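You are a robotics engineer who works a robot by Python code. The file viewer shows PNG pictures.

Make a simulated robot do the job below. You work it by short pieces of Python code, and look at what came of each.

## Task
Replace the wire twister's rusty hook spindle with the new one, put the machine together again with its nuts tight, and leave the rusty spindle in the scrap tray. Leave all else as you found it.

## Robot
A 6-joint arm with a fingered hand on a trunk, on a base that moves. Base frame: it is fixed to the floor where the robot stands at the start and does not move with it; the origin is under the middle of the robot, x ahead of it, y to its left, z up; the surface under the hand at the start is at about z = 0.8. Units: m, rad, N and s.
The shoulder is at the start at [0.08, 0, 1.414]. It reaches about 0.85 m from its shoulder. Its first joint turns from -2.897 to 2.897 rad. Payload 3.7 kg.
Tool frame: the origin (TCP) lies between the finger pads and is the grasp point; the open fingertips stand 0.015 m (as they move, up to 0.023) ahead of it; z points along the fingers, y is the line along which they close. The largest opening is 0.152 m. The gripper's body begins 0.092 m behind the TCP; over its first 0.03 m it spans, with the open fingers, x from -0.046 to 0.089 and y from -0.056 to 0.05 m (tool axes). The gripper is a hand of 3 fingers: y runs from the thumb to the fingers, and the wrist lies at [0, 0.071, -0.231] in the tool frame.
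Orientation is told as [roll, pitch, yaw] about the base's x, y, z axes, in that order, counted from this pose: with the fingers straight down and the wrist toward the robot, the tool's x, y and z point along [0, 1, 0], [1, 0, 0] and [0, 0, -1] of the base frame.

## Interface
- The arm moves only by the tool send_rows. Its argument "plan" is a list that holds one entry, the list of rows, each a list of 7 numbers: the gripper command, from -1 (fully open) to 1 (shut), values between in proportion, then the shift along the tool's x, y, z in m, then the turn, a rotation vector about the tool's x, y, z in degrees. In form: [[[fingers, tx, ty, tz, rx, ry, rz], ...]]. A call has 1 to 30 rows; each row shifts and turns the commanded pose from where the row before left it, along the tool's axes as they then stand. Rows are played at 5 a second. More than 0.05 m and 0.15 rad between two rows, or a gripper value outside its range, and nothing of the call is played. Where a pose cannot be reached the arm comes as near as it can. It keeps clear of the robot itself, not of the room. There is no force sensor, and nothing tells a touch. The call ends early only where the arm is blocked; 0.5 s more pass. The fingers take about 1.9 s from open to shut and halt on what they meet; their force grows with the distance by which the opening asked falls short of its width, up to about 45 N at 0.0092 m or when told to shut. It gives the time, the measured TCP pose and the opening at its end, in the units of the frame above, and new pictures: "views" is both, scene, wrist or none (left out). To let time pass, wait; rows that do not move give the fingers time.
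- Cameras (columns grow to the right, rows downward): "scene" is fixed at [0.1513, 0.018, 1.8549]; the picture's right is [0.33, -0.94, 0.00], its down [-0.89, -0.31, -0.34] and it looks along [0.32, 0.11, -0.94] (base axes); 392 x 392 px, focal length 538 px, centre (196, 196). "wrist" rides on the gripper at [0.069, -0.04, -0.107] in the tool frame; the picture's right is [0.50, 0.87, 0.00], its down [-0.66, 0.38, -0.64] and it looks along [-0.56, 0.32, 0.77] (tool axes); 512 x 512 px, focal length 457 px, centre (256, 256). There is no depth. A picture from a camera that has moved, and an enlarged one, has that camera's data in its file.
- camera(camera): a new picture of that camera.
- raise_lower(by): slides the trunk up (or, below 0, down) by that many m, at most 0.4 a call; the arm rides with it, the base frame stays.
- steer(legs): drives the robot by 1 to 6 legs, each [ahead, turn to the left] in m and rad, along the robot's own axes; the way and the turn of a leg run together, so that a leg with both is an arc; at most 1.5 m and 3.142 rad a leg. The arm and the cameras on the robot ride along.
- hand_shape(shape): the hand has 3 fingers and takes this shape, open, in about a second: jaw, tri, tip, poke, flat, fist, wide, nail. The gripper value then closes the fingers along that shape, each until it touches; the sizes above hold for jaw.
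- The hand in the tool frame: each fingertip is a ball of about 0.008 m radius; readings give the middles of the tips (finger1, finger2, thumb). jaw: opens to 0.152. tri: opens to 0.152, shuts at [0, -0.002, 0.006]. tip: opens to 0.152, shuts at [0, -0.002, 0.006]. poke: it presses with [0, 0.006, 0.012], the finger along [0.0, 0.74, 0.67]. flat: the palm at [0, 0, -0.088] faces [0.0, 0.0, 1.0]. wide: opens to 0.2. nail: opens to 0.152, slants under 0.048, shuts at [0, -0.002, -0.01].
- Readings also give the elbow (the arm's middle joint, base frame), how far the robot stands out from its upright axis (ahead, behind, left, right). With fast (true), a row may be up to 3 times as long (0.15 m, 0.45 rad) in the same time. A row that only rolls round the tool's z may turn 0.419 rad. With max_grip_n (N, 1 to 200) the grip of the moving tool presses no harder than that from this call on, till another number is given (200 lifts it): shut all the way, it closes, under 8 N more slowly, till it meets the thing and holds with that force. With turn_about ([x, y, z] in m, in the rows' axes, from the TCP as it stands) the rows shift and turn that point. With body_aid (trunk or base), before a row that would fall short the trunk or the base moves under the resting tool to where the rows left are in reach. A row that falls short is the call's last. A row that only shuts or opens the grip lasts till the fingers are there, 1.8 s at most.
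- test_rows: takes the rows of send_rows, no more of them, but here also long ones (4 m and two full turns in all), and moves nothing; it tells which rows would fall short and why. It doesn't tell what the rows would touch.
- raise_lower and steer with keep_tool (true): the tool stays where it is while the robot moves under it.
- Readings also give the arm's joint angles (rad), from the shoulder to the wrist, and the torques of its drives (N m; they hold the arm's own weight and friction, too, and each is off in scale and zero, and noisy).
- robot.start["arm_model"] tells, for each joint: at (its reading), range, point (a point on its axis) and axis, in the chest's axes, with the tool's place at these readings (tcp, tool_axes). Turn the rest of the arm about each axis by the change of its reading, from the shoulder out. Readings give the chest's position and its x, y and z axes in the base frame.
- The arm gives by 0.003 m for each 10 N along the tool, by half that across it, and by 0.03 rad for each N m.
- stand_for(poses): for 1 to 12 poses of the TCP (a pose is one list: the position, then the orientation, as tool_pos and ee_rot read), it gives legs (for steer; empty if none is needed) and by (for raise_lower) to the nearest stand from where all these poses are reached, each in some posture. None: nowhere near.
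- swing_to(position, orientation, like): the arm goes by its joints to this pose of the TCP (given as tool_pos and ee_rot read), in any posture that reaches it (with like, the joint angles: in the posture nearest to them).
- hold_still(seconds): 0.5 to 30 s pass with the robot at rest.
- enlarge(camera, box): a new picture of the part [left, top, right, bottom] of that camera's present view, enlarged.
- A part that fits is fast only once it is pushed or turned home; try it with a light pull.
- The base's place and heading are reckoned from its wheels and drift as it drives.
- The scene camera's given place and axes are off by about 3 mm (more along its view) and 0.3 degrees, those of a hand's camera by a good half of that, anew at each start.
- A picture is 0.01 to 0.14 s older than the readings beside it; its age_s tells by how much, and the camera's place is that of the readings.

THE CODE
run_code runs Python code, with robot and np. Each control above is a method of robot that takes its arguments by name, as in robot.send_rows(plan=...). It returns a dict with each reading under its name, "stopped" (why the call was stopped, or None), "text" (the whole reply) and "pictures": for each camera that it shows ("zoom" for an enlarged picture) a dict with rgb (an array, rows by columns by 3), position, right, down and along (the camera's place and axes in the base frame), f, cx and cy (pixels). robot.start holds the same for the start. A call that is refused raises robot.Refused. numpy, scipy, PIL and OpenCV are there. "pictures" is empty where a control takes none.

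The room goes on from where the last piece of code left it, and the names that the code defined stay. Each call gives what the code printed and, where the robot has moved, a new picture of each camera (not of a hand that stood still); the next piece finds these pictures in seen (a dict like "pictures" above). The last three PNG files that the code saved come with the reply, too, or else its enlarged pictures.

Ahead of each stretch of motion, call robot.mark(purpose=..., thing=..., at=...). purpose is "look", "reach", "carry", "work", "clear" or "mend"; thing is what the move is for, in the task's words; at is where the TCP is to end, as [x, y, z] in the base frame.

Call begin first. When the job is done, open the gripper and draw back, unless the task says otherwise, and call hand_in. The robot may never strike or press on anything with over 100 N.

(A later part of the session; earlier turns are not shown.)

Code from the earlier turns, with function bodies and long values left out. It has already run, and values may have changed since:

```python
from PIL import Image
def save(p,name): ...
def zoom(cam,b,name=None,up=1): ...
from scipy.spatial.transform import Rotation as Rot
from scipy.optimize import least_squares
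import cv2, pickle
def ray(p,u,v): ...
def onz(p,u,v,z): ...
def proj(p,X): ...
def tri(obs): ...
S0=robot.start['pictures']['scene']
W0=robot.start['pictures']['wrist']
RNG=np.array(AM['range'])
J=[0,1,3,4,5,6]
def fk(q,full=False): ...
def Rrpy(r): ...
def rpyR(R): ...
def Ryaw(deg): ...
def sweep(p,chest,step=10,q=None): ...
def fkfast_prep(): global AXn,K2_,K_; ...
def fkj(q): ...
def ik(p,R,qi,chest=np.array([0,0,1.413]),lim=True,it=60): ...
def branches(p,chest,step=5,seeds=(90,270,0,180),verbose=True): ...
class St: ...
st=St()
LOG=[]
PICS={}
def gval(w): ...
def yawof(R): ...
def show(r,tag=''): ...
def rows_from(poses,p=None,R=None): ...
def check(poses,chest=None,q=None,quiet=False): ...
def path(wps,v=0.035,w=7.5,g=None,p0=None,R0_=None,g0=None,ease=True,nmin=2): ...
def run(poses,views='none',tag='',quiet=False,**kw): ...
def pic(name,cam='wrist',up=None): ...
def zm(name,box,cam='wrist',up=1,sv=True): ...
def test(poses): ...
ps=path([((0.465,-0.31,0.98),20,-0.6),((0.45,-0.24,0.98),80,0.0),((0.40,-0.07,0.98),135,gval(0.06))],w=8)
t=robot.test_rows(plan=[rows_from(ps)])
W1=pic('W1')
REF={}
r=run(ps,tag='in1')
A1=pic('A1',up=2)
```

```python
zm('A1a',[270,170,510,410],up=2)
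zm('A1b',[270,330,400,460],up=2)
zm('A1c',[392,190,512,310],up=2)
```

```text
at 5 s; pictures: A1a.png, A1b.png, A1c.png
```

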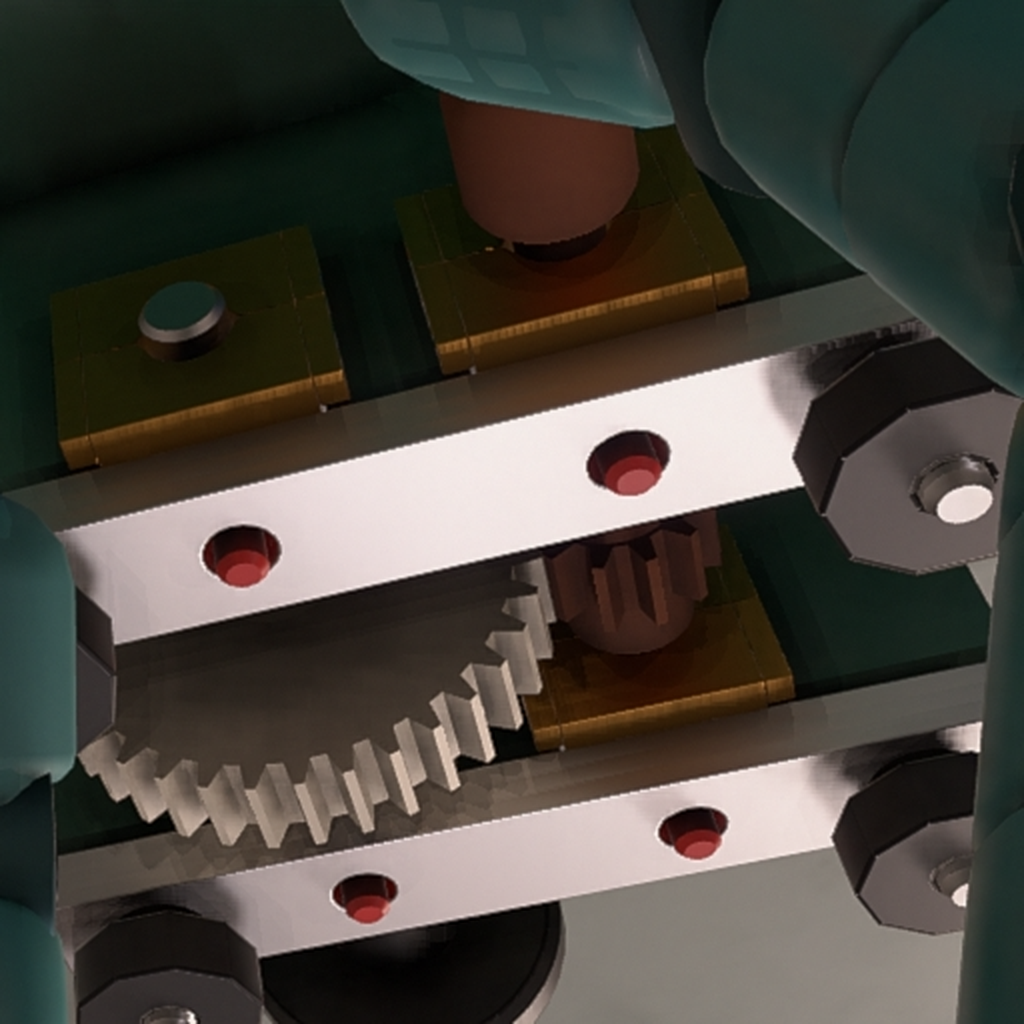

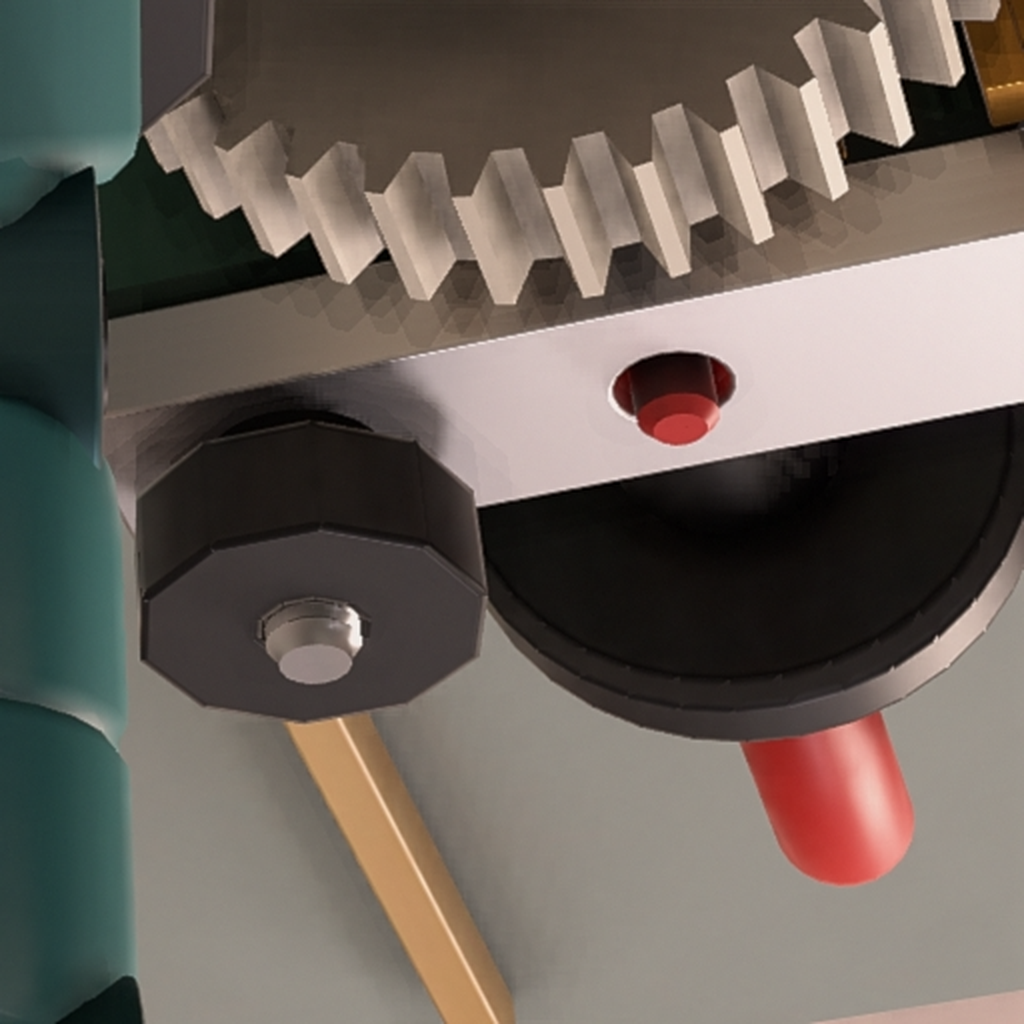

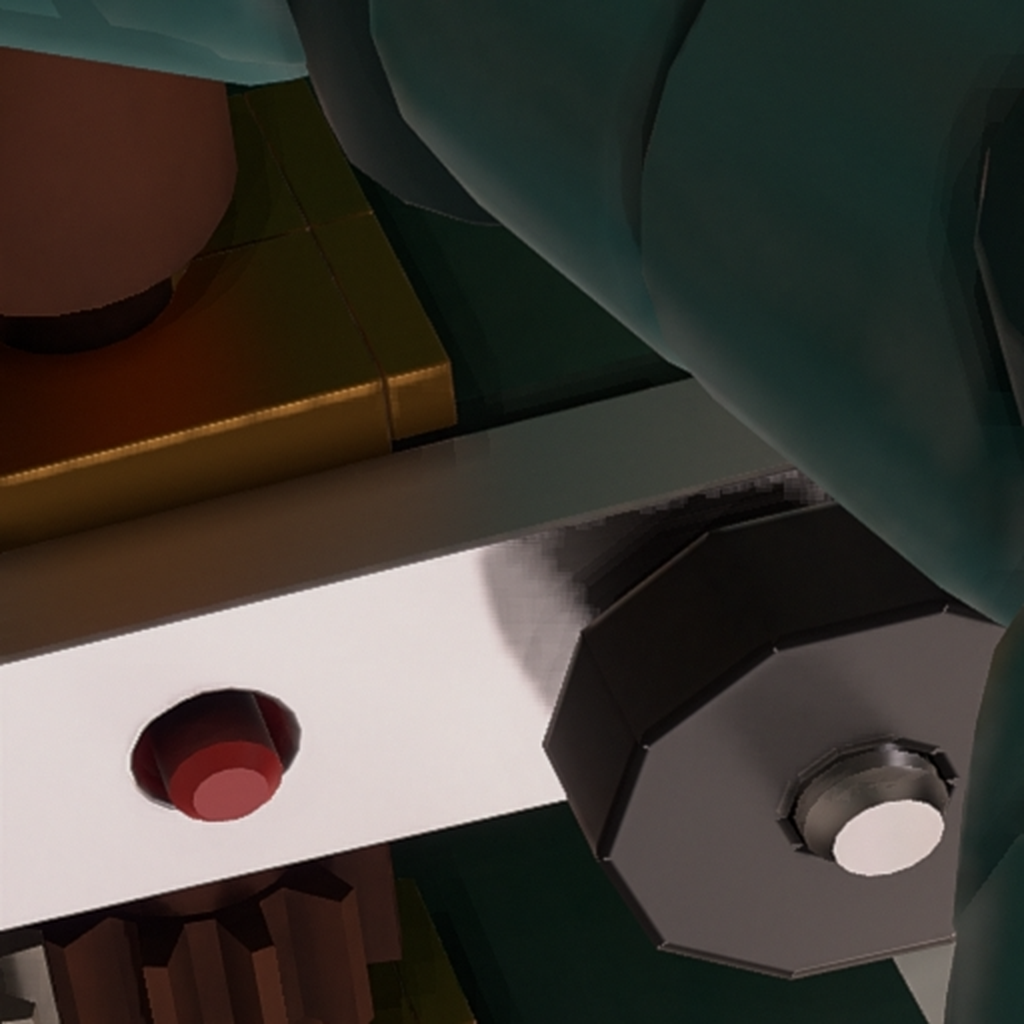

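```python
def sv(p,name,up=2,pts=None,lines=None):
    im=Image.fromarray(p['rgb']);im=np.array(im.resize((im.width*up,im.height*up),Image.LANCZOS))
    if pts is not None:
        for X in np.atleast_2d(pts):
            u=proj(p,X)*up-0.5;cv2.drawMarker(im,(int(round(u[0])),int(round(u[1]))),(0,255,0),cv2.MARKER_CROSS,12,1)
    if lines is not None:
        for L in lines:
            u=(proj(p,np.array(L))*up-0.5)*16;cv2.polylines(im,[u.round().astype(np.int32)],False,(0,255,255),1,cv2.LINE_AA,4)
    Image.fromarray(im).save(name+'.png')
sv(REF[1],'r1');sv(REF[2],'r2');sv(REF[3],'r3')
```

```text
at 5 s; pictures: r1.png, r2.png, r3.png
```

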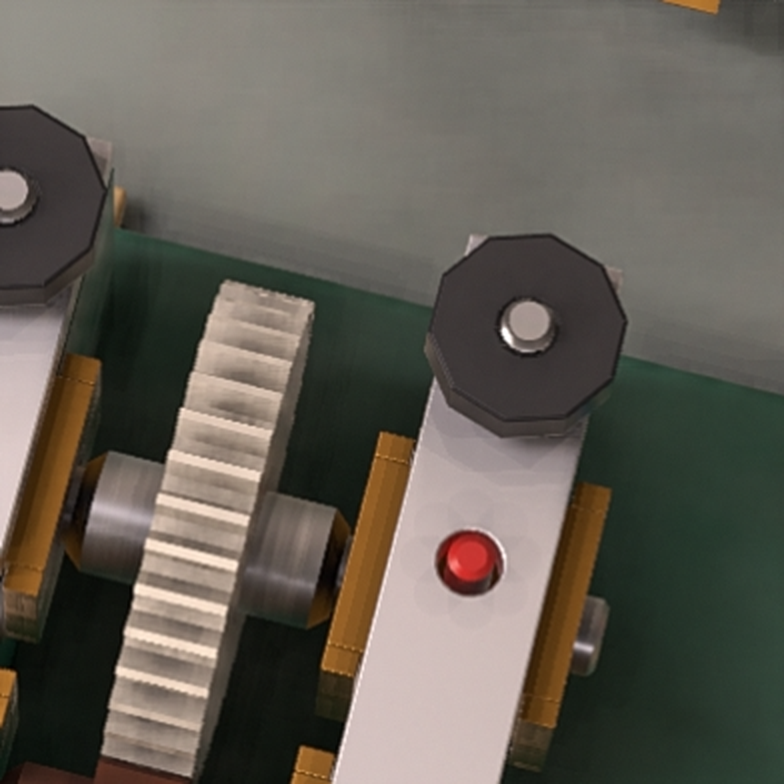

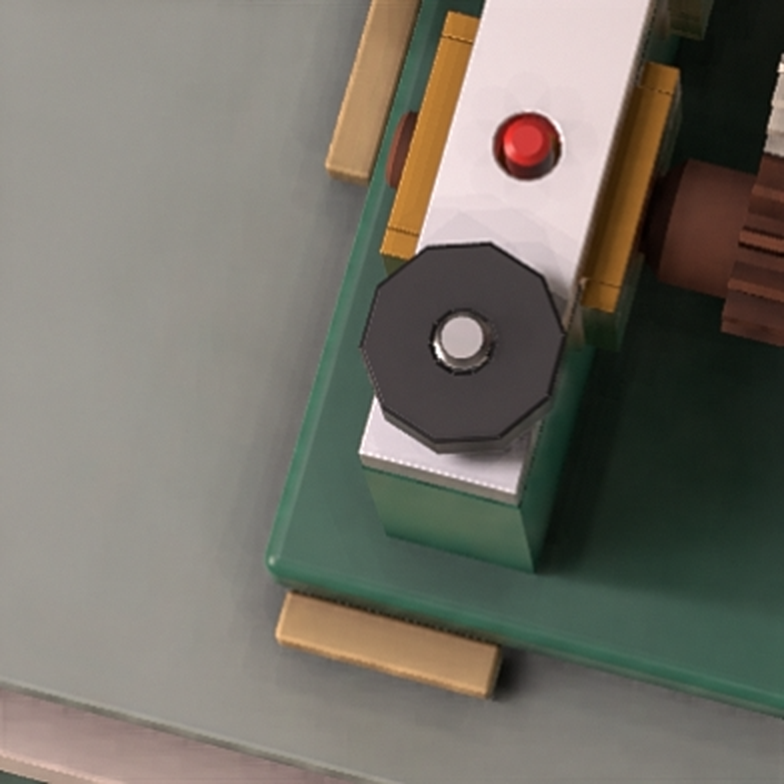

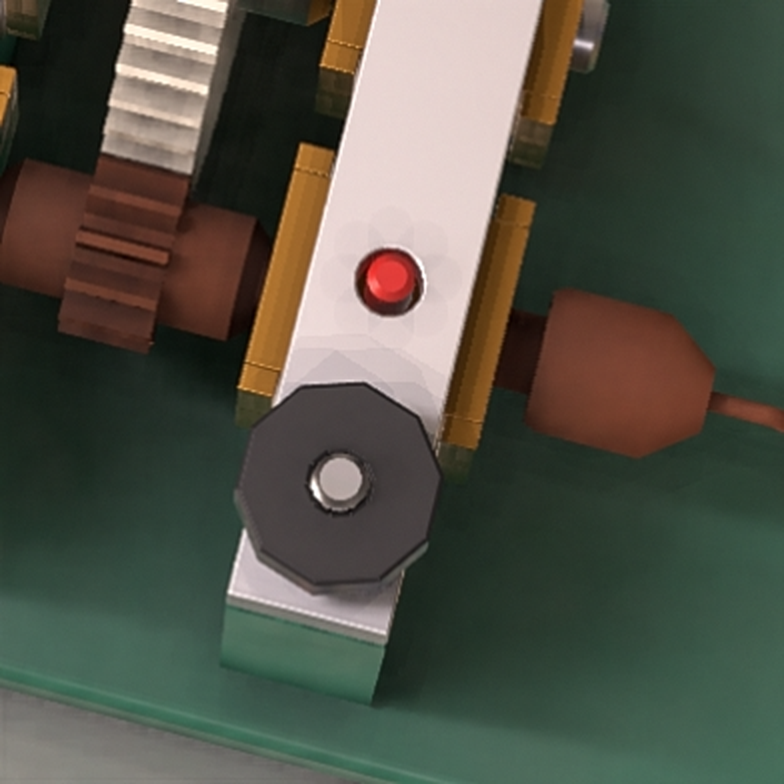

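```python
P=PICS
def o2(p,u,v): return (p,u/2,v/2)
OBS=dict(
 sRN=[o2(REF[3],341,479),o2(P['A1c'],888,837)],
 sLF=[o2(REF[1],8,189),o2(P['A1b'],315,664)],
 pRN=[o2(REF[3],389,275),o2(P['A1c'],226,792)],
 pRF=[o2(REF[1],469,556),o2(P['A1a'],243,572)],
 pLN=[o2(REF[2],524,141),o2(P['A1a'],701,846)],
 hRN=[o2(REF[3],391,281),o2(P['A1c'],215,750)],
 hRF=[o2(REF[1],470,562),o2(P['A1a'],241,554)],
 cRN_nr=[o2(REF[3],476,449),o2(P['A1c'],449,362)],
 cRN_fr=[o2(REF[3],535,202),o2(P['A1a'],441,346)],
 cRF_nr=[o2(REF[1],555,728),o2(P['A1a'],344,372)],
 cRF_fr=[o2(REF[1],611,490),o2(P['A1a'],61,443)],
 cLN_nr=[o2(REF[2],613,311),o2(P['A1a'],792,672)],
 cLN_fr=[o2(REF[2],680,69),o2(P['A1a'],534,730)],
 peg=[(S0,55.7,253.3),o2(A1,875,855)],
 newL=[(S0,212.3,196.7),o2(A1,351,655)],
)
for k,o in OBS.items():
    X,e=tri(o);print(k,X,np.round(np.array(e)*1000,2))
```

```text
sRN [0.3035 0.0399 0.9195] [0.5 0.5]
sLF [0.4148 0.1304 0.9197] [1.05 1.05]
pRN [0.3373 0.0434 0.9025] [0.19 0.19]
pRF [0.3882 0.0479 0.9016] [0.49 0.49]
pLN [0.3302 0.1238 0.9035] [0.07 0.07]
hRN [0.3371 0.0429 0.8991] [0.25 0.25]
hRF [0.3881 0.0475 0.8985] [0.46 0.46]
cRN_nr [0.3194 0.0232 0.8888] [0.52 0.52]
cRN_fr [0.3577 0.0266 0.8884] [0.29 0.29]
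cRF_nr [0.3702 0.0276 0.8885] [0.11 0.11]
cRF_fr [0.4089 0.0311 0.8875] [0.67 0.67]
cLN_nr [0.3128 0.1038 0.8894] [0.33 0.33]
cLN_fr [0.3511 0.107  0.8897] [0.19 0.19]
peg [0.3048 0.3663 0.8157] [1.04 1.04]
newL [0.5138 0.1099 0.8384] [2.18 2.18]
at 5 s; pictures: none, as the robot has not moved
```

```python
def zat(p,u,v,xy):
    o,d=ray(p,u,v); t=((np.array(xy[:2])-o[:2])@d[:2])/(d[:2]@d[:2]); X=o+t*d; return X
sLF=onz(P['A1b'],315/2,664/2,0.9195);print(sLF)
top=[(322,531),(424,546),(486,595),(483,657),(410,704),(301,721),(198,705),(141,658),(146,598),(214,549)]
for z in (0.914,0.915,0.916):
    X=np.array([onz(P['A1b'],u/2,v/2,z) for u,v in top]);c=X.mean(0);print(z,c,np.linalg.norm(X-c,axis=1).mean())
X=np.array([onz(P['A1b'],u/2,v/2,0.915) for u,v in top])
print(zat(P['A1b'],313/2,421/2,X[0]),zat(P['A1b'],415/2,440/2,X[1]),zat(P['A1b'],204/2,442/2,X[9]))
# strap: width, ends
for u,v in [(227,595),(385,637),(622,270)]:
    print(onz(REF[3] if u<600 else REF[1],u/2,v/2,0.899))
print(onz(REF[1],471/2,235/2,0.899))
for k,(p,u,v) in dict(sRF=(REF[1],530,321),sRN=(REF[3],341,479),sLN=(REF[2],462,337),sLF=(REF[1],8,189)).items(): print(k,onz(p,u/2,v/2,0.9195))
print('cap',[onz(REF[3],u/2,v/2,0.889) for u,v in [(301,144),(535,202),(476,449),(240,389)]])
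print('strap bottom edge',zat(P['A1c'],400/2,452/2,onz(P['A1c'],440/2,556/2,0.899)))
```

```text
[0.4159 0.1312 0.9195]
0.914 [0.4163 0.1346 0.914 ] 0.015401011285066888
0.915 [0.4161 0.133  0.915 ] 0.015311936610196624
0.916 [0.4159 0.1313 0.916 ] 0.015222861935326371
[0.4124 0.1187 0.9042] [0.4043 0.1231 0.9046] [0.422  0.1189 0.9045]
[0.2859 0.0509 0.899 ]
[0.2878 0.0273 0.899 ]
[0.4386 0.0399 0.899 ]
[0.4362 0.0634 0.899 ]
sRF [0.4203 0.0499 0.9195]
sRN [0.304  0.0402 0.9195]
sLN [0.2972 0.1206 0.9195]
sLF [0.4138 0.1304 0.9195]
cap [array([0.3545, 0.0627, 0.889 ]), array([0.3578, 0.0267, 0.889 ]), array([0.3198, 0.0234, 0.889 ]), array([0.3166, 0.0593, 0.889 ])]
strap bottom edge [0.322  0.0295 0.8889]
at 5 s; pictures: none, as the robot has not moved
```

```python
CH=np.array(st.r['chest position'])
STUD=dict(RF=np.array([0.4205,0.050]),RN=np.array([0.304,0.040]),LN=np.array([0.2975,0.1206]),LF=np.array([0.4145,0.1305]))
def yrange(p,chest=None,margin=0.03,y0=None):
    chest=CH if chest is None else np.array(chest)
    az=np.degrees(np.arctan2(p[1]-chest[1],p[0]-0.08-chest[0]));y0=round(az+140) if y0 is None else y0
    q,e=ik(np.array(p),Ryaw(y0),[-np.radians(az),0,0,1.8,-0.4,-1.2,-2.3],chest)
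    if e>1e-4: return None
    out=[]
    for sg in(-1,1):
        qq=q;a=y0
        while abs(a-y0)<400:
            q2,e=ik(np.array(p),Ryaw(a+sg),qq,chest,it=25)
            if e>1e-4 or np.minimum(q2-RNG[:,0],RNG[:,1]-q2)[J].min()<margin: break
            qq=q2;a+=sg
        out.append(a)
    return out
for k,s in STUD.items(): print(k,[yrange([*s,z]) for z in (0.916,0.935,0.96)])
for x in np.arange(0.46,0.56,0.01): print(round(x,2),[yrange([x,0,z]) for z in (0.916,0.926,0.936)])
```

```text
RF [[80, 181], [86, 181], [93, 180]]
RN [[92, 184], [98, 184], [105, 183]]
LN [[110, 202], [115, 202], [122, 202]]
LF [[90, 194], [97, 194], [104, 193]]
0.46 [[64, 173], [69, 172], [72, 172]]
0.47 [[62, 173], [66, 172], [70, 172]]
0.48 [[58, 173], [63, 172], [68, 172]]
0.49 [[54, 173], [60, 172], [65, 172]]
0.5 [[47, 173], [56, 172], [62, 172]]
0.51 [[28, 173], [49, 172], [57, 172]]
0.52 [[17, 173], [-172, 172], [50, 172]]
0.53 [[38, 173], [26, 172], [3, 172]]
0.54 [[51, 173], [43, 172], [34, 172]]
0.55 [[61, 173], [55, 173], [48, 172]]
0.56 [[71, 173], [65, 173], [59, 172]]
at 5 s; pictures: none, as the robot has not moved
```

```python
robot.mark(purpose='reach',thing='far right nut',at=[*STUD['RF'],0.916])
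ps=path([((0.417,0.025,0.968),106,gval(0.046)),((*STUD['RF'],0.945),94,gval(0.040))])
check(ps)
r=run(ps,tag='hover RF')
A2=pic('A2',up=2)
```

```text
check: n 7 worst 0.0 margin 0.082 max dq 0.18 end q [-0.34  0.18  0.    1.63 -0.72 -1.93 -1.51]
hover RF t 7.3 pos [0.4205 0.0502 0.9432] rpy [ 0.1  0.3 94.3] err mm [ 0.   0.2 -1.8] rot [-0.3  0.   0.3] gap 0.0397 stop None chest 1.4788
   tips [[24.3, 13.8, 6.6], [-24.7, 13.7, 6.8], [0.7, -29.5, 6.2]] q [-0.347, 0.176, 0.0, 1.628, -0.724, -1.925, -1.515] tq [0.26, 7.76, 0.03, 5.09, -0.36, 0.14, -0.24]
at 7 s; pictures: scene, wrist, A2.png
```

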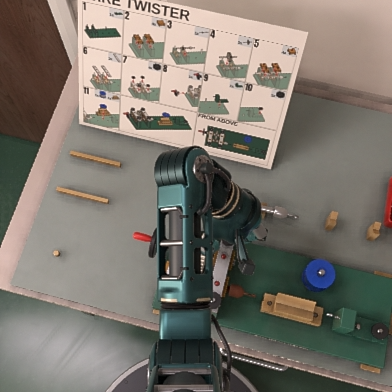

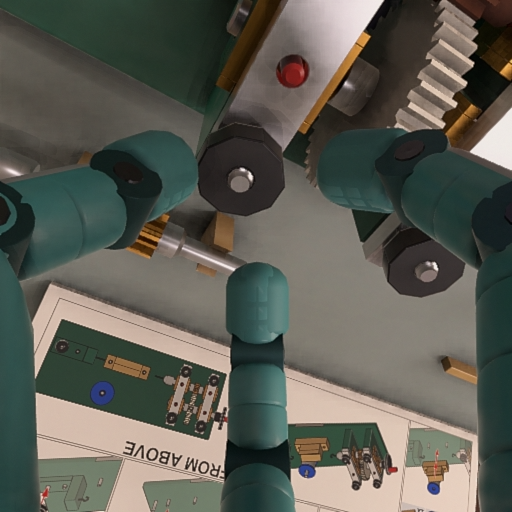

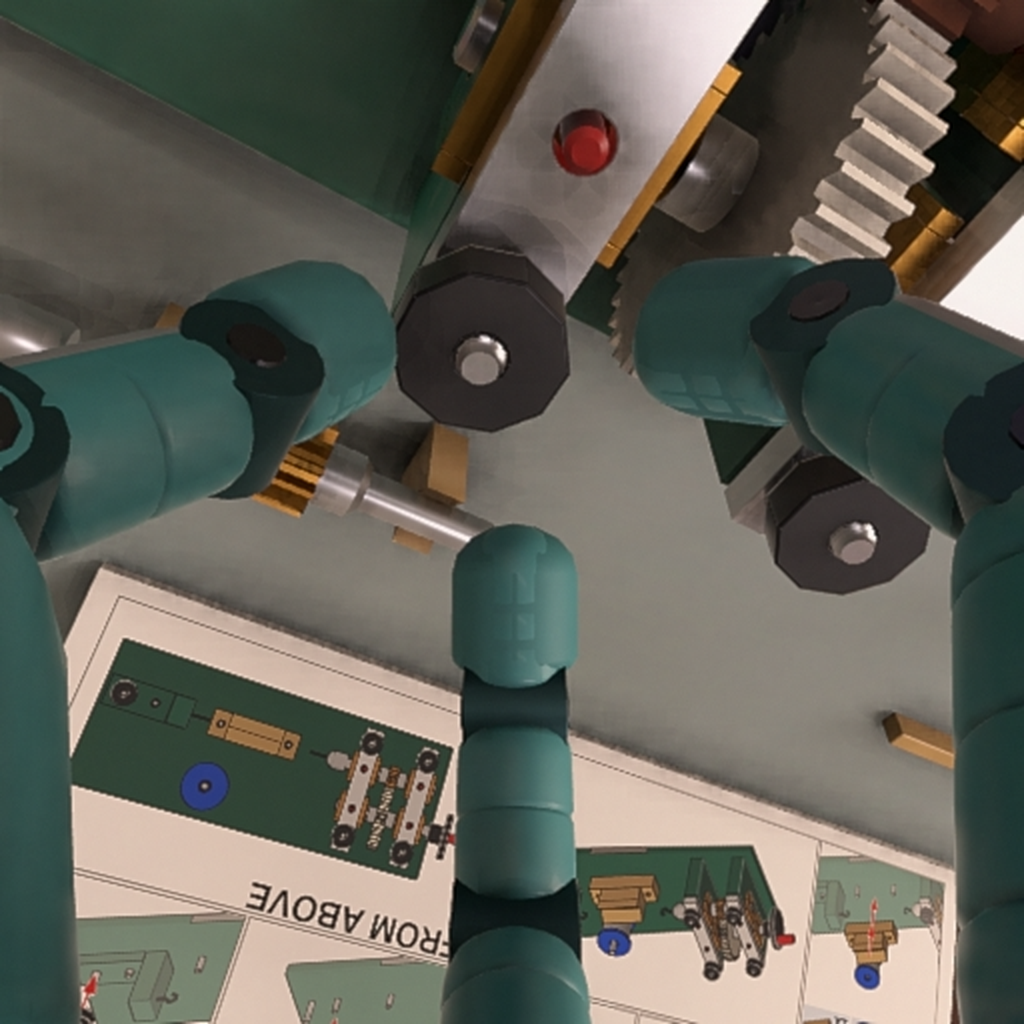

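```python
zm('A2a',[195,130,285,220]);zm('A2b',[380,220,470,310]);zm('A2c',[250,30,340,120])
```

```text
at 7 s; pictures: A2a.png, A2b.png, A2c.png
```

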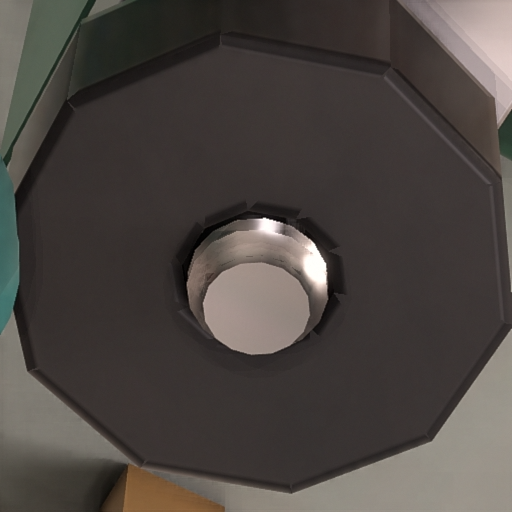

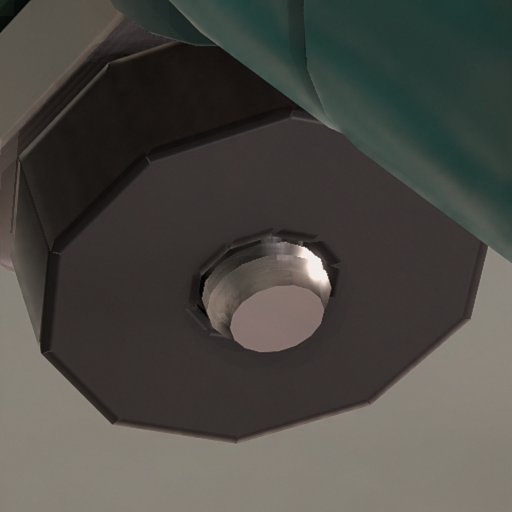

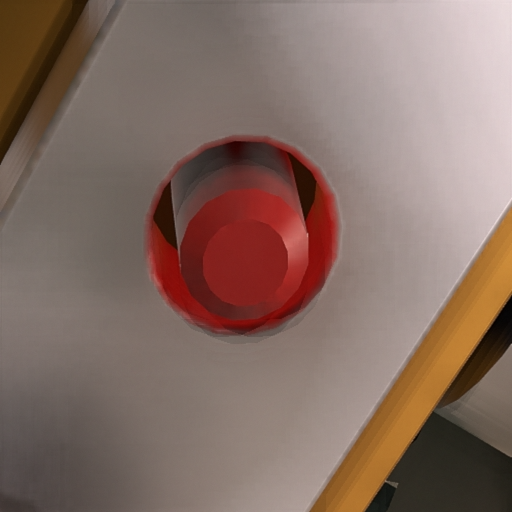

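```python
OBS['sRF']=[o2(REF[1],530,321),(P['A2a'],256.5,308.5)]
OBS['sLF'].append((P['A2b'],277,318))
OBS['pRF'].append((P['A2c'],245,262))
for k in ('sRF','sLF','pRF'):
    X,e=tri(OBS[k]);print(k,X,np.round(np.array(e)*1000,2))
    if len(OBS[k])>2: print('  wrist only',tri(OBS[k][1:]))
print(onz(P['A2a'],256.5,308.5,0.9195),onz(P['A2b'],277,318,0.9195),onz(P['A2c'],245,262,0.9025))
print('tips in image',proj(A2,A2['tp']+A2['tips']@A2['tR'].T)*2)
print('cam in tool',A2['tR'].T@(A2['position']-A2['tp']),A2['tR'].T@np.array([A2['right'],A2['down'],A2['along']]).T)
print('cam in tool',A1['tR'].T@(A1['position']-A1['tp']),A1['tR'].T@np.array([A1['right'],A1['down'],A1['along']]).T)
```

```text
sRF [0.422  0.0486 0.9194] [2.06 2.06]
sLF [0.4153 0.1301 0.92  ] [1.65 0.46 1.2 ]
  wrist only (array([0.4158, 0.129 , 0.921 ]), [np.float64(0.0002855392274499582), np.float64(0.0002855392274497302)])
pRF [0.3886 0.0465 0.9023] [1.61 0.51 1.88]
  wrist only (array([0.3887, 0.0441, 0.9054]), [np.float64(0.00021480418593654776), np.float64(0.00021480418593650678)])
[0.4237 0.0474 0.9195] [0.4169 0.1307 0.9195] [0.3896 0.0449 0.9025]
tips in image [[673.8154 338.0751]
 [501.9961 557.1795]
 [323.1001 332.407 ]]
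cam in tool [ 0.0686 -0.0385 -0.1078] [[ 0.4997 -0.6627 -0.5578]
 [ 0.8662  0.3804  0.3239]
 [-0.0024 -0.645   0.7642]]
cam in tool [ 0.0689 -0.041  -0.1072] [[ 0.5    -0.6632 -0.5569]
 [ 0.866   0.3816  0.3233]
 [-0.0019 -0.6439  0.7652]]
at 7 s; pictures: none, as the robot has not moved
```

```python
for i in range(3):
    r=robot.camera(camera='wrist');p=r['pictures']['wrist']
    print({k:v for k,v in r.items() if k not in('pictures','text')},p['position'])
print(r['text'])
for tag,rr,p,R,g in LOG:
    a,b=fk(np.array(rr['joint angles']));print(tag,a+rr['chest position'],rr['tool_pos'],p,rr['chest position'],rr['robot x, y, heading'])
```

```text
{'stopped': None, 'taken': ''} [0.355  0.0073 1.0513]
{'stopped': None, 'taken': ''} [0.355  0.0073 1.0513]
{'stopped': None, 'taken': ''} [0.355  0.0073 1.0513]
taken
in1 [ 0.4    -0.0694  0.9812] [0.3985, -0.0699, 0.9795] [ 0.4  -0.07  0.98] [-0.0002, 0.0002, 1.4788] [0.0016, -0.0016, 0.002]
hover RF [0.4208 0.0505 0.9451] [0.4205, 0.0502, 0.9432] [0.4205 0.05   0.945 ] [0.0, 0.0003, 1.4788] [0.0016, -0.0016, 0.002]
at 7 s; pictures: none, as the robot has not moved
```

```python
# nominal hand-eye from the start picture
Rs_=Rrpy(robot.start['ee_rot']);HE_t=Rs_.T@(W0['position']-np.array(robot.start['tool_pos']));HE_R=Rs_.T@np.array([W0['right'],W0['down'],W0['along']]).T
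HE_R=Rot.from_matrix(HE_R).as_matrix();print(HE_t,HE_R)
SC_t=np.array(S0['position']);SC_R=Rot.from_matrix(np.array([S0['right'],S0['down'],S0['along']]).T).as_matrix()
STN={}  # station id -> commanded pose
def station():
    k=len(LOG);STN[k]=(st.p.copy(),st.R.copy());return k
def tagp(p,cam):
    p['cam']=cam;p['stn']=station() if cam=='wrist' else None;return p
for k in ('A1','A1a','A1b','A1c'): P[k]['cam']='wrist';P[k]['stn']=1
for k in ('A2','A2a','A2b','A2c'): P[k]['cam']='wrist';P[k]['stn']=2
STN[1]=(LOG[0][2],LOG[0][3]);STN[2]=(LOG[1][2],LOG[1][3])
for p in list(REF.values())+[S0]: p['cam']='scene';p['stn']=None
_pic,_zm=pic,zm
def pic(name,cam='wrist',up=None): return tagp(_pic(name,cam,up),cam)
def zm(name,box,cam='wrist',up=1,sv=True): return tagp(_zm(name,box,cam,up,sv),cam)
CAL=dict(he=np.zeros(6),sc=np.zeros(6),stn={});PTS={}
def campose(p,he=None,sc=None,se=None):
    if p['cam']=='scene':
        sc=CAL['sc'] if sc is None else sc
        return SC_t+sc[:3],SC_R@Rot.from_rotvec(sc[3:]).as_matrix()
    he=CAL['he'] if he is None else he
    se=CAL['stn'].get(p['stn'],np.zeros(6)) if se is None else se
    tp,tR=STN[p['stn']];tp=tp+se[:3];tR=Rot.from_rotvec(se[3:]).as_matrix()@tR
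    return tp+tR@(HE_t+he[:3]),tR@HE_R@Rot.from_rotvec(he[3:]).as_matrix()
def C(p,raw=False):
    t,R=campose(p,se=np.zeros(6) if raw else None);q=dict(p);q['position']=t;q['right'],q['down'],q['along']=R.T;return q
def BA(keys=None,verbose=True,extra=None):
    keys=[k for k in OBS if len(OBS[k])>=2] if keys is None else keys
    stns=sorted({p['stn'] for k in keys for p,u,v in OBS[k] if p['cam']=='wrist'})
    X0=np.array([tri([(C(p),u,v) for p,u,v in OBS[k]])[0] for k in keys])
    def unpack(x): return x[:6],x[6:12],{s:x[12+6*i:18+6*i] for i,s in enumerate(stns)},x[12+6*len(stns):].reshape(-1,3)
    def f(x):
        he,sc,se,X=unpack(x);cache={}
        res=[he[:3]/0.0017,he[3:]/np.radians(0.2),sc[:3]/0.004,sc[3:]/np.radians(0.3)]
        for s in stns: res+= [se[s][:3]/0.0005,se[s][3:]/np.radians(0.15)]
        for k,Xk in zip(keys,X):
            for p,u,v in OBS[k]:
                if p['stn'] not in cache: cache[p['stn']]=campose(p,he,sc,se.get(p['stn']))
                t,R=cache[p['stn']];c=R.T@(Xk-t)
                sig=0.00015 if p['f']>1500 and p['cam']=='wrist' else (0.0003 if p['f']>800 else 0.001)
                if p['cam']=='scene' and p['f']<1000: sig=0.002
                res.append(np.array([c[0]-(u-p['cx'])/p['f']*c[2],c[1]-(v-p['cy'])/p['f']*c[2]])/sig)
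        if extra: res.append(extra(he,dict(zip(keys,X))))
        return np.concatenate(res)
    s=least_squares(f,np.r_[CAL['he'],CAL['sc'],np.concatenate([CAL['stn'].get(s,np.zeros(6)) for s in stns]),X0.ravel()],x_scale=0.001,loss='soft_l1',f_scale=2)
    he,sc,se,X=unpack(s.x);CAL.update(he=he,sc=sc);CAL['stn'].update(se);PTS.update(dict(zip(keys,X)))
    if verbose:
        print('cost',round(s.cost,1),'he',(he[:3]*1000).round(2),np.degrees(he[3:]).round(2),'sc',(sc[:3]*1000).round(2),np.degrees(sc[3:]).round(2))
        for k in stns: print(' stn',k,(se[k][:3]*1000).round(2),np.degrees(se[k][3:]).round(2))
        for k in keys: print(' ',k,PTS[k],len(OBS[k]))
del OBS['newL']
BA()
```

```text
[ 0.0692 -0.0397 -0.1073] [[ 0.5011 -0.6629 -0.5563]
 [ 0.8654  0.3845  0.3213]
 [ 0.0008 -0.6424  0.7663]]
cost 1.9 he [-0.41  0.75  0.11] [-0.09  0.02 -0.04] sc [ 1.01 -1.7   0.59] [ 0.    0.2  -0.01]
 stn 1 [-0.08  0.04  0.11] [ 0.05 -0.01  0.02]
 stn 2 [ 0.06 -0.02 -0.12] [-0.02 -0.   -0.01]
  sRN [0.3052 0.0353 0.9257] 2
  sLF [0.4145 0.1248 0.9257] 3
  pRN [0.3383 0.0385 0.9098] 2
  pRF [0.3881 0.0426 0.9093] 3
  pLN [0.3312 0.1183 0.9097] 2
  hRN [0.3381 0.038  0.9065] 2
  hRF [0.388  0.0423 0.9064] 2
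  cRN_nr [0.3208 0.0186 0.8966] 2
  cRN_fr [0.3582 0.0217 0.8969] 2
  cRF_nr [0.3704 0.0226 0.8971] 2
  cRF_fr [0.4082 0.0259 0.8964] 2
  cLN_nr [0.3141 0.0985 0.8961] 2
  cLN_fr [0.3517 0.1014 0.8967] 2
  peg [0.3059 0.3584 0.8235] 2
  sRF [0.4208 0.0449 0.9256] 2
at 7 s; pictures: none, as the robot has not moved
```

```python
STUD['RF']=PTS['sRF'][:2].copy()
print(yrange([*STUD['RF'],0.922]))
robot.mark(purpose='reach',thing='far right nut',at=[*STUD['RF'],0.922])
ps=path([((*STUD['RF'],0.939),90,gval(0.040)),((*STUD['RF'],0.922),85,gval(0.040))],v=0.01)
check(ps)
r=run(ps,tag='down RF')
A3=pic('A3',up=2);zm('A3a',[205,175,305,275]);zm('A3b',[420,290,512,382])
```

```text
[81, 180]
  check: n 4 worst 0.0 margin 0.067 max dq 0.06 end q [-0.32  0.2   0.    1.51 -0.68 -1.94 -1.34]
down RF t 8.4 pos [0.4223 0.0453 0.9211] rpy [-0.1  0.2 85. ] err mm [ 1.5  0.4 -0.9] rot [-0.2 -0.   0. ] gap 0.0397 stop None chest 1.4788
   tips [[24.3, 13.8, 6.6], [-24.7, 13.7, 6.8], [-0.1, -27.7, 6.1]] q [-0.323, 0.201, 0.0, 1.51, -0.688, -1.939, -1.34] tq [-0.19, 8.69, -0.54, 4.58, -0.38, -0.02, -0.06]
at 8 s; pictures: scene, wrist, A3.png, A3a.png, A3b.png
```

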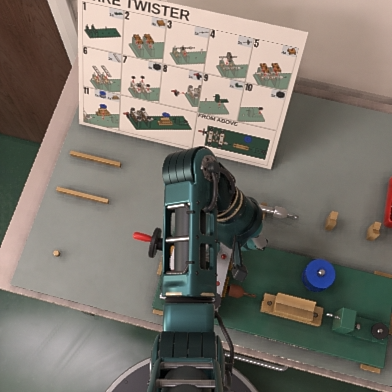

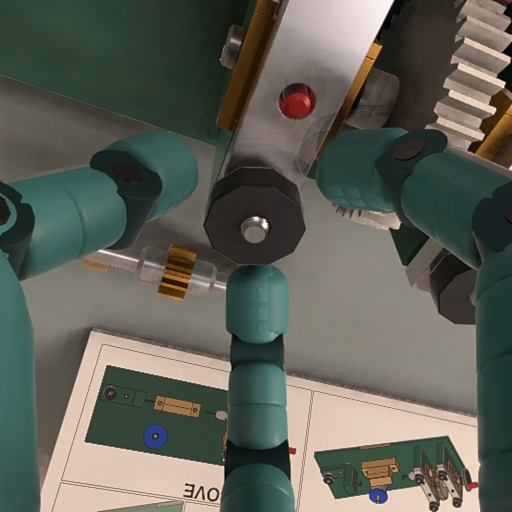

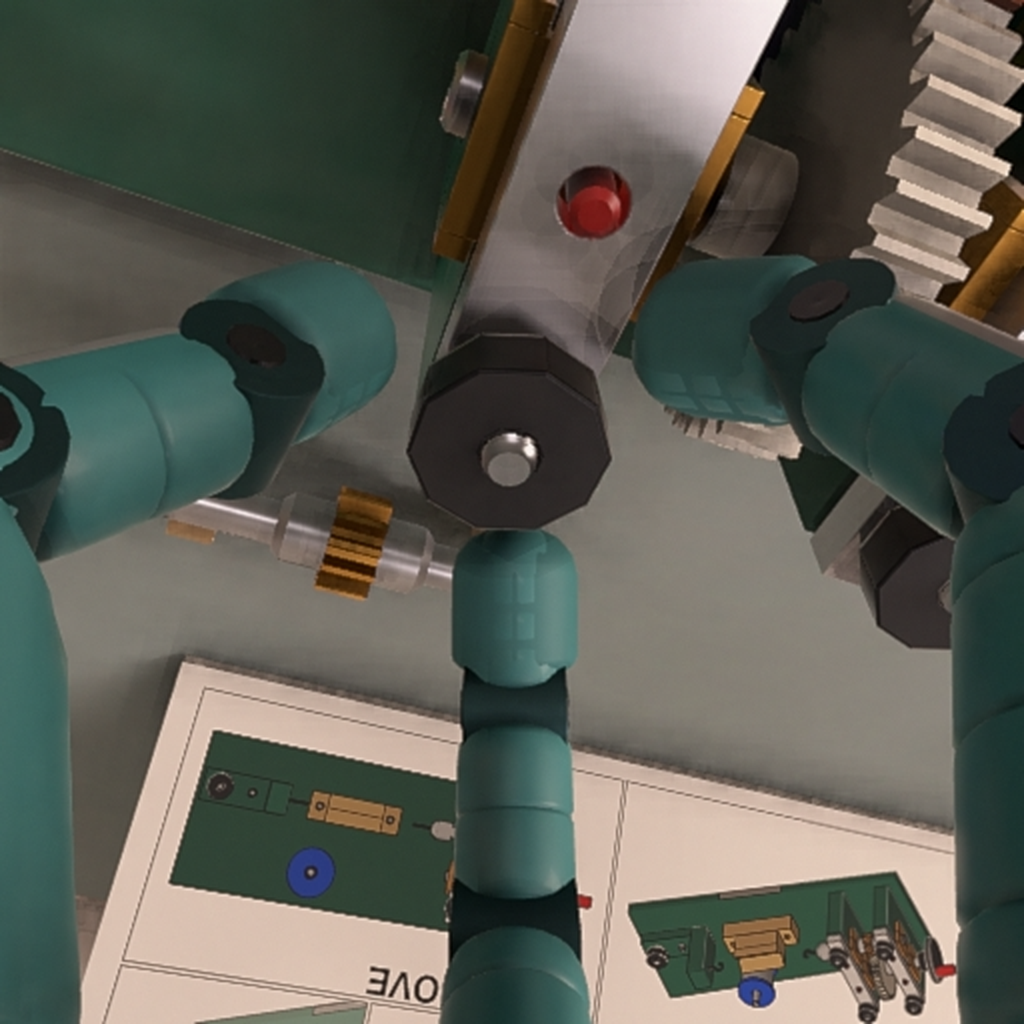

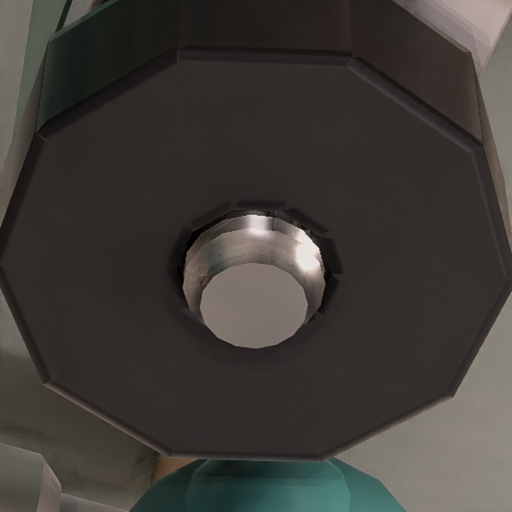

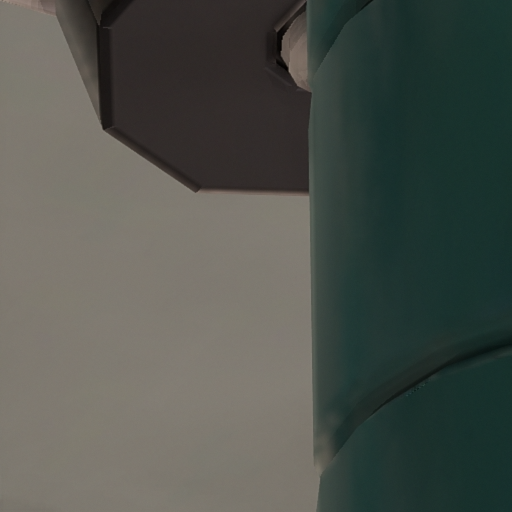

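```python
zm('A3c',[252,56,342,146])
OBS['sRF'].append((P['A3a'],254,305.5))
def blob(p,u,v,tol=10,dbg=None):
    im=cv2.GaussianBlur(p['rgb'],(3,3),0);m=np.zeros((im.shape[0]+2,im.shape[1]+2),np.uint8)
    cv2.floodFill(im.copy(),m,(int(u),int(v)),0,(tol,)*3,(tol,)*3,4|cv2.FLOODFILL_MASK_ONLY|cv2.FLOODFILL_FIXED_RANGE|(1<<8))
    m=m[1:-1,1:-1];c=max(cv2.findContours(m,cv2.RETR_EXTERNAL,cv2.CHAIN_APPROX_NONE)[0],key=cv2.contourArea)
    e=cv2.fitEllipse(c);return e[0][0]+.5,e[0][1]+.5,e[1]
print(blob(P['A3a'],254,305),blob(P['A2a'],256,308),blob(P['A2b'],277,318),blob(P['A2c'],245,262,6))
BA()
def decagon(p,pts,xy):
    """fit height, angle, radius of nut top from its corner pixels (in order)"""
    c=C(p)
    def f(x):
        X=np.array([onz(c,u,v,x[0]) for u,v in pts])[:,:2]-x[3:5]
        a=np.arctan2(X[:,1],X[:,0]);rr=np.hypot(*X.T)
        da=((a-x[1]+np.pi/10)%(np.pi/5))-np.pi/10
        return np.r_[(rr-x[2]),da*0.015,(x[3:5]-xy)*3]
    X=onz(c,*pts[0],0.922)[:2]-xy
    s=least_squares(f,[0.922,np.arctan2(X[1],X[0]),0.015,*xy],x_scale=[.001,.05,.001,.001,.001]);return s.x,np.abs(s.fun).max()
print(decagon(P['A3a'],[(177,50),(353,55),(483,142),(454,398),(331,460),(171,458),(44,385),(37,132)],PTS['sRF'][:2]))
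print(decagon(P['A2a'],[(220,34),(390,63),(499,178),(432,440),(292,491),(140,466),(27,372),(68,100)],PTS['sRF'][:2]))
```

```text
(253.83680725097656, 305.27337646484375, (82.89952850341797, 105.01677703857422)) (259.845947265625, 307.6169738769531, (89.75099182128906, 94.30438995361328)) (277.0722351074219, 318.4544372558594, (61.1991081237793, 93.12498474121094)) (245.8389892578125, 257.8049621582031, (78.94445037841797, 113.67870330810547))
cost 2.0 he [-0.61  0.73  0.11] [-0.1   0.02 -0.03] sc [ 1.09 -1.64  0.59] [ 0.01  0.2  -0.01]
 stn 1 [-0.07  0.04  0.11] [ 0.05 -0.01  0.02]
 stn 2 [ 0.02  0.12 -0.09] [-0.01  0.   -0.01]
 stn 3 [ 0.03 -0.14 -0.03] [ 0.  0. -0.]
  sRN [0.3054 0.0355 0.9257] 2
  sLF [0.4147 0.125  0.9257] 3
  pRN [0.3385 0.0386 0.9098] 2
  pRF [0.3883 0.0427 0.9094] 3
  pLN [0.3314 0.1184 0.9098] 2
  hRN [0.3383 0.0381 0.9066] 2
  hRF [0.3882 0.0424 0.9064] 2
  cRN_nr [0.321  0.0187 0.8966] 2
  cRN_fr [0.3584 0.0218 0.8969] 2
  cRF_nr [0.3706 0.0227 0.8971] 2
  cRF_fr [0.4083 0.026  0.8965] 2
  cLN_nr [0.3142 0.0986 0.8962] 2
  cLN_fr [0.3519 0.1016 0.8967] 2
  peg [0.3061 0.3586 0.8236] 2
  sRF [0.421  0.045  0.9257] 3
(array([ 0.9224, -2.4205,  0.015 ,  0.421 ,  0.0451]), np.float64(0.00040438629010660417))
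(array([ 0.9223, -2.4304,  0.015 ,  0.421 ,  0.045 ]), np.float64(0.00011788807710985671))
at 8 s; pictures: A3c.png
```

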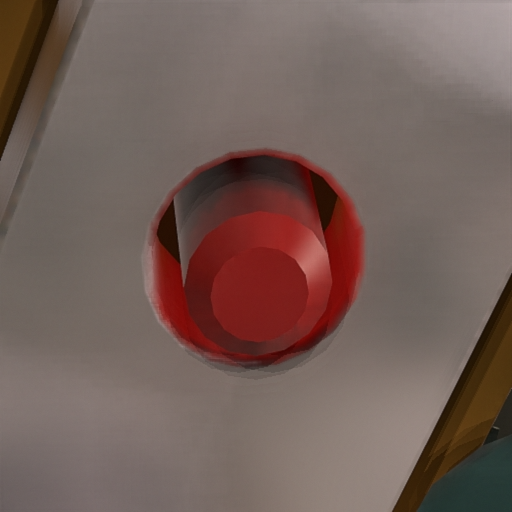

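```python
OBS['pRF'].append((P['A3c'],259.5,295))
def roll(y0,y1,z0,z1,xy,g,step=16):
    n=int(np.ceil(abs(y1-y0)/step))+1;wt=np.ones(n);wt[0]=wt[-1]=0.5;u=np.cumsum(wt)/wt.sum()
    return [(np.array([xy[0],xy[1],z0+(z1-z0)*a]),Ryaw(y0+(y1-y0)*a),g) for a in u]
def grip(w): return [(st.p.copy(),st.R.copy(),gval(w))]
robot.mark(purpose='work',thing='far right nut',at=[*STUD['RF'],0.922])
r=run(grip(0.018),tag='grip')
ps=roll(85,177,0.922,0.922,STUD['RF'],st.g,step=12)
print(np.array(rows_from(ps)).round(4))
check(ps)
r=run(ps,tag='stroke1')
pic('A4');zm('A4a',[205,175,305,275])
```

```text
grip t 9.7 pos [0.4216 0.0448 0.9201] rpy [-0.1  0.2 85.1] err mm [ 0.8 -0.1 -1.9] rot [-0.2 -0.   0.1] gap 0.025 stop None chest 1.4788
   tips [[14.9, 9.6, 5.4], [-17.6, 9.5, 4.9], [-0.7, -18.7, 5.4]] q [-0.323, 0.197, 0.0, 1.508, -0.686, -1.937, -1.34] tq [-0.39, 10.24, -0.44, 5.73, -0.24, 0.26, 0.0]
[[  0.7632   0.       0.       0.       0.       0.      -5.75  ]
 [  0.7632   0.       0.       0.       0.       0.     -11.5   ]
 [  0.7632   0.       0.       0.       0.       0.     -11.5   ]
 [  0.7632   0.       0.       0.       0.       0.     -11.5   ]
 [  0.7632   0.       0.       0.       0.       0.     -11.5   ]
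 [  0.7632   0.       0.       0.       0.       0.     -11.5   ]
 [  0.7632   0.       0.       0.       0.       0.     -11.5   ]
 [  0.7632   0.       0.       0.       0.       0.     -11.5   ]
 [  0.7632   0.       0.       0.       0.       0.      -5.75  ]]
  check: n 9 worst 0.0 margin 0.116 max dq 0.25 end q [-0.18 -0.07  0.    1.84 -0.17 -1.09 -2.89]
stroke1 t 12.0 pos [0.4215 0.0431 0.9209] rpy [  0.3  -0.2 177.2] err mm [ 0.7 -1.8 -1.1] rot [-0.3  0.2  0.2] gap 0.025 stop None chest 1.4776
   tips [[14.9, 9.6, 5.4], [-17.6, 9.5, 4.9], [-0.7, -18.7, 5.4]] q [-0.176, -0.065, 0.0, 1.833, -0.169, -1.091, -2.892] tq [-1.48, 6.18, -0.06, 6.39, 0.85, 0.92, 0.03]
at 12 s; pictures: scene, wrist, A4a.png
```

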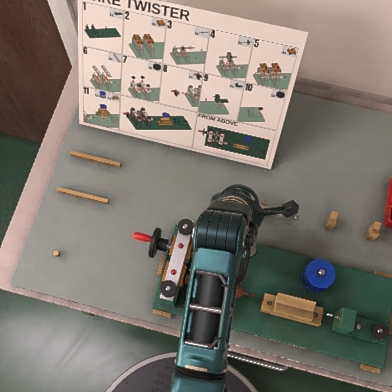

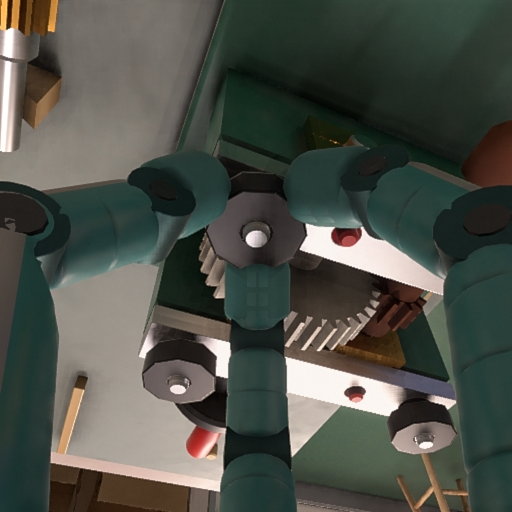

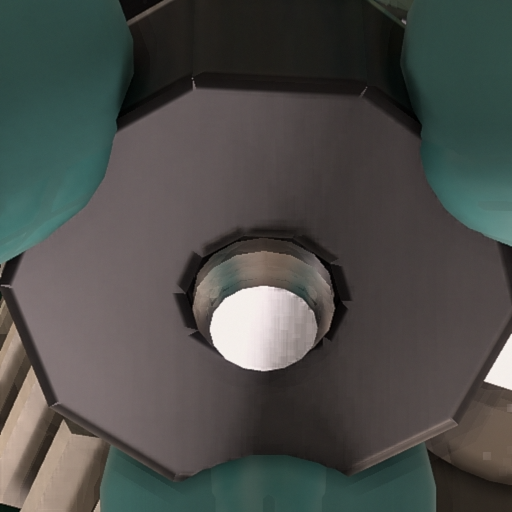

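```python
def nutrel(p,pts,stud_uv,key='sRF'):
    c=C(p);S=PTS[key]
    # shift the camera so that the stud top is seen where it is
    o,d=ray(c,*stud_uv);off=(S-o)-d*((S-o)@d);c['position']=c['position']+off
    def f(x):
        X=np.array([onz(c,u,v,x[0]) for u,v in pts])[:,:2]-S[:2]
        a=np.arctan2(X[:,1],X[:,0]);rr=np.hypot(*X.T)
        da=((a-x[1]+np.pi/10)%(np.pi/5))-np.pi/10
        return np.r_[(rr-x[2]),da*0.015]
    X=onz(c,*pts[0],0.922)[:2]-S[:2]
    s=least_squares(f,[0.922,np.arctan2(X[1],X[0]),0.015],x_scale=[.001,.05,.001])
    print('nut top - stud top mm',round((s.x[0]-S[2])*1000,2),'angle',round(np.degrees(s.x[1])%36,1),'r',round(s.x[2]*1000,2),'res',round(np.abs(s.fun).max()*1000,2),'cam off',(off*1000).round(1))
nutrel(P['A3a'],[(177,50),(353,55),(483,142),(454,398),(331,460),(171,458),(44,385),(37,132),(0,265)],(254,305.5))
nutrel(P['A4a'],[(193,75),(367,85),(457,426),(351,477),(177,480),(50,407),(1,286)],(263.5,328))
zm('A4b',[135,325,225,415]);zm('A4c',[380,385,470,475]);zm('A4d',[320,205,410,415])
```

```text
nut top - stud top mm -3.31 angle 5.4 r 14.96 res 0.58 cam off [ 0. -0. -0.]
nut top - stud top mm -3.08 angle 24.9 r 14.93 res 1.36 cam off [ 1.4 -0.6 -0.9]
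at 12 s; pictures: A4b.png, A4c.png, A4d.png
```

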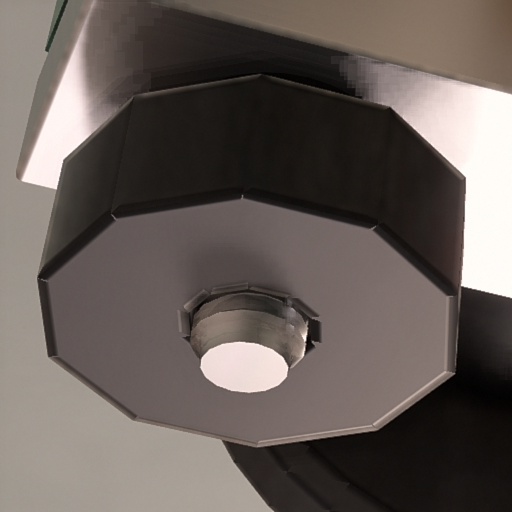

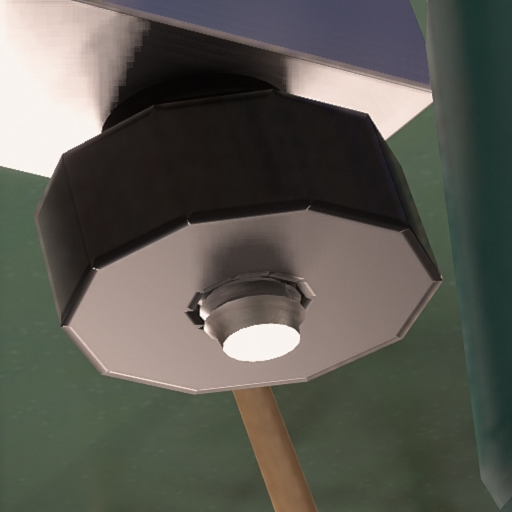

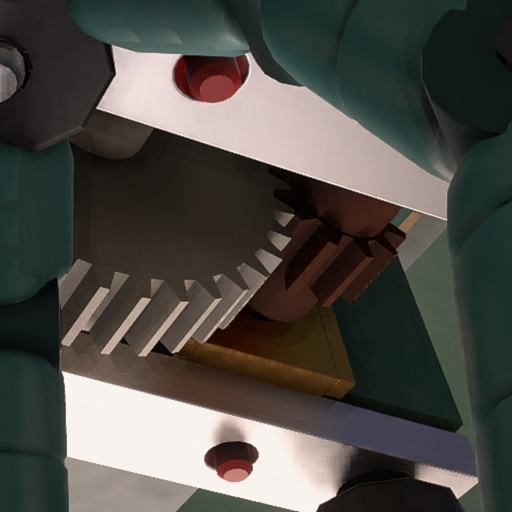

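```python
r=run(grip(0.038),tag='open')
pic('A5');zm('A5a',[205,175,305,275]);zm('A5b',[135,325,225,415]);zm('A5c',[380,385,470,475]);zm('A5d',[320,205,410,415],sv=False)
```

```text
open t 13.3 pos [0.4214 0.0449 0.9208] rpy [  0.2  -0.2 177.2] err mm [ 0.6  0.  -1.2] rot [-0.2  0.2  0.2] gap 0.0387 stop None chest 1.477
   tips [[23.5, 13.8, 5.8], [-23.5, 13.1, 5.5], [-0.3, -27.9, 6.1]] q [-0.18, -0.066, 0.0, 1.836, -0.169, -1.093, -2.887] tq [-0.45, 6.13, -0.84, 4.42, -0.15, 0.51, -0.09]
at 13 s; pictures: scene, wrist, A5a.png, A5b.png, A5c.png
```

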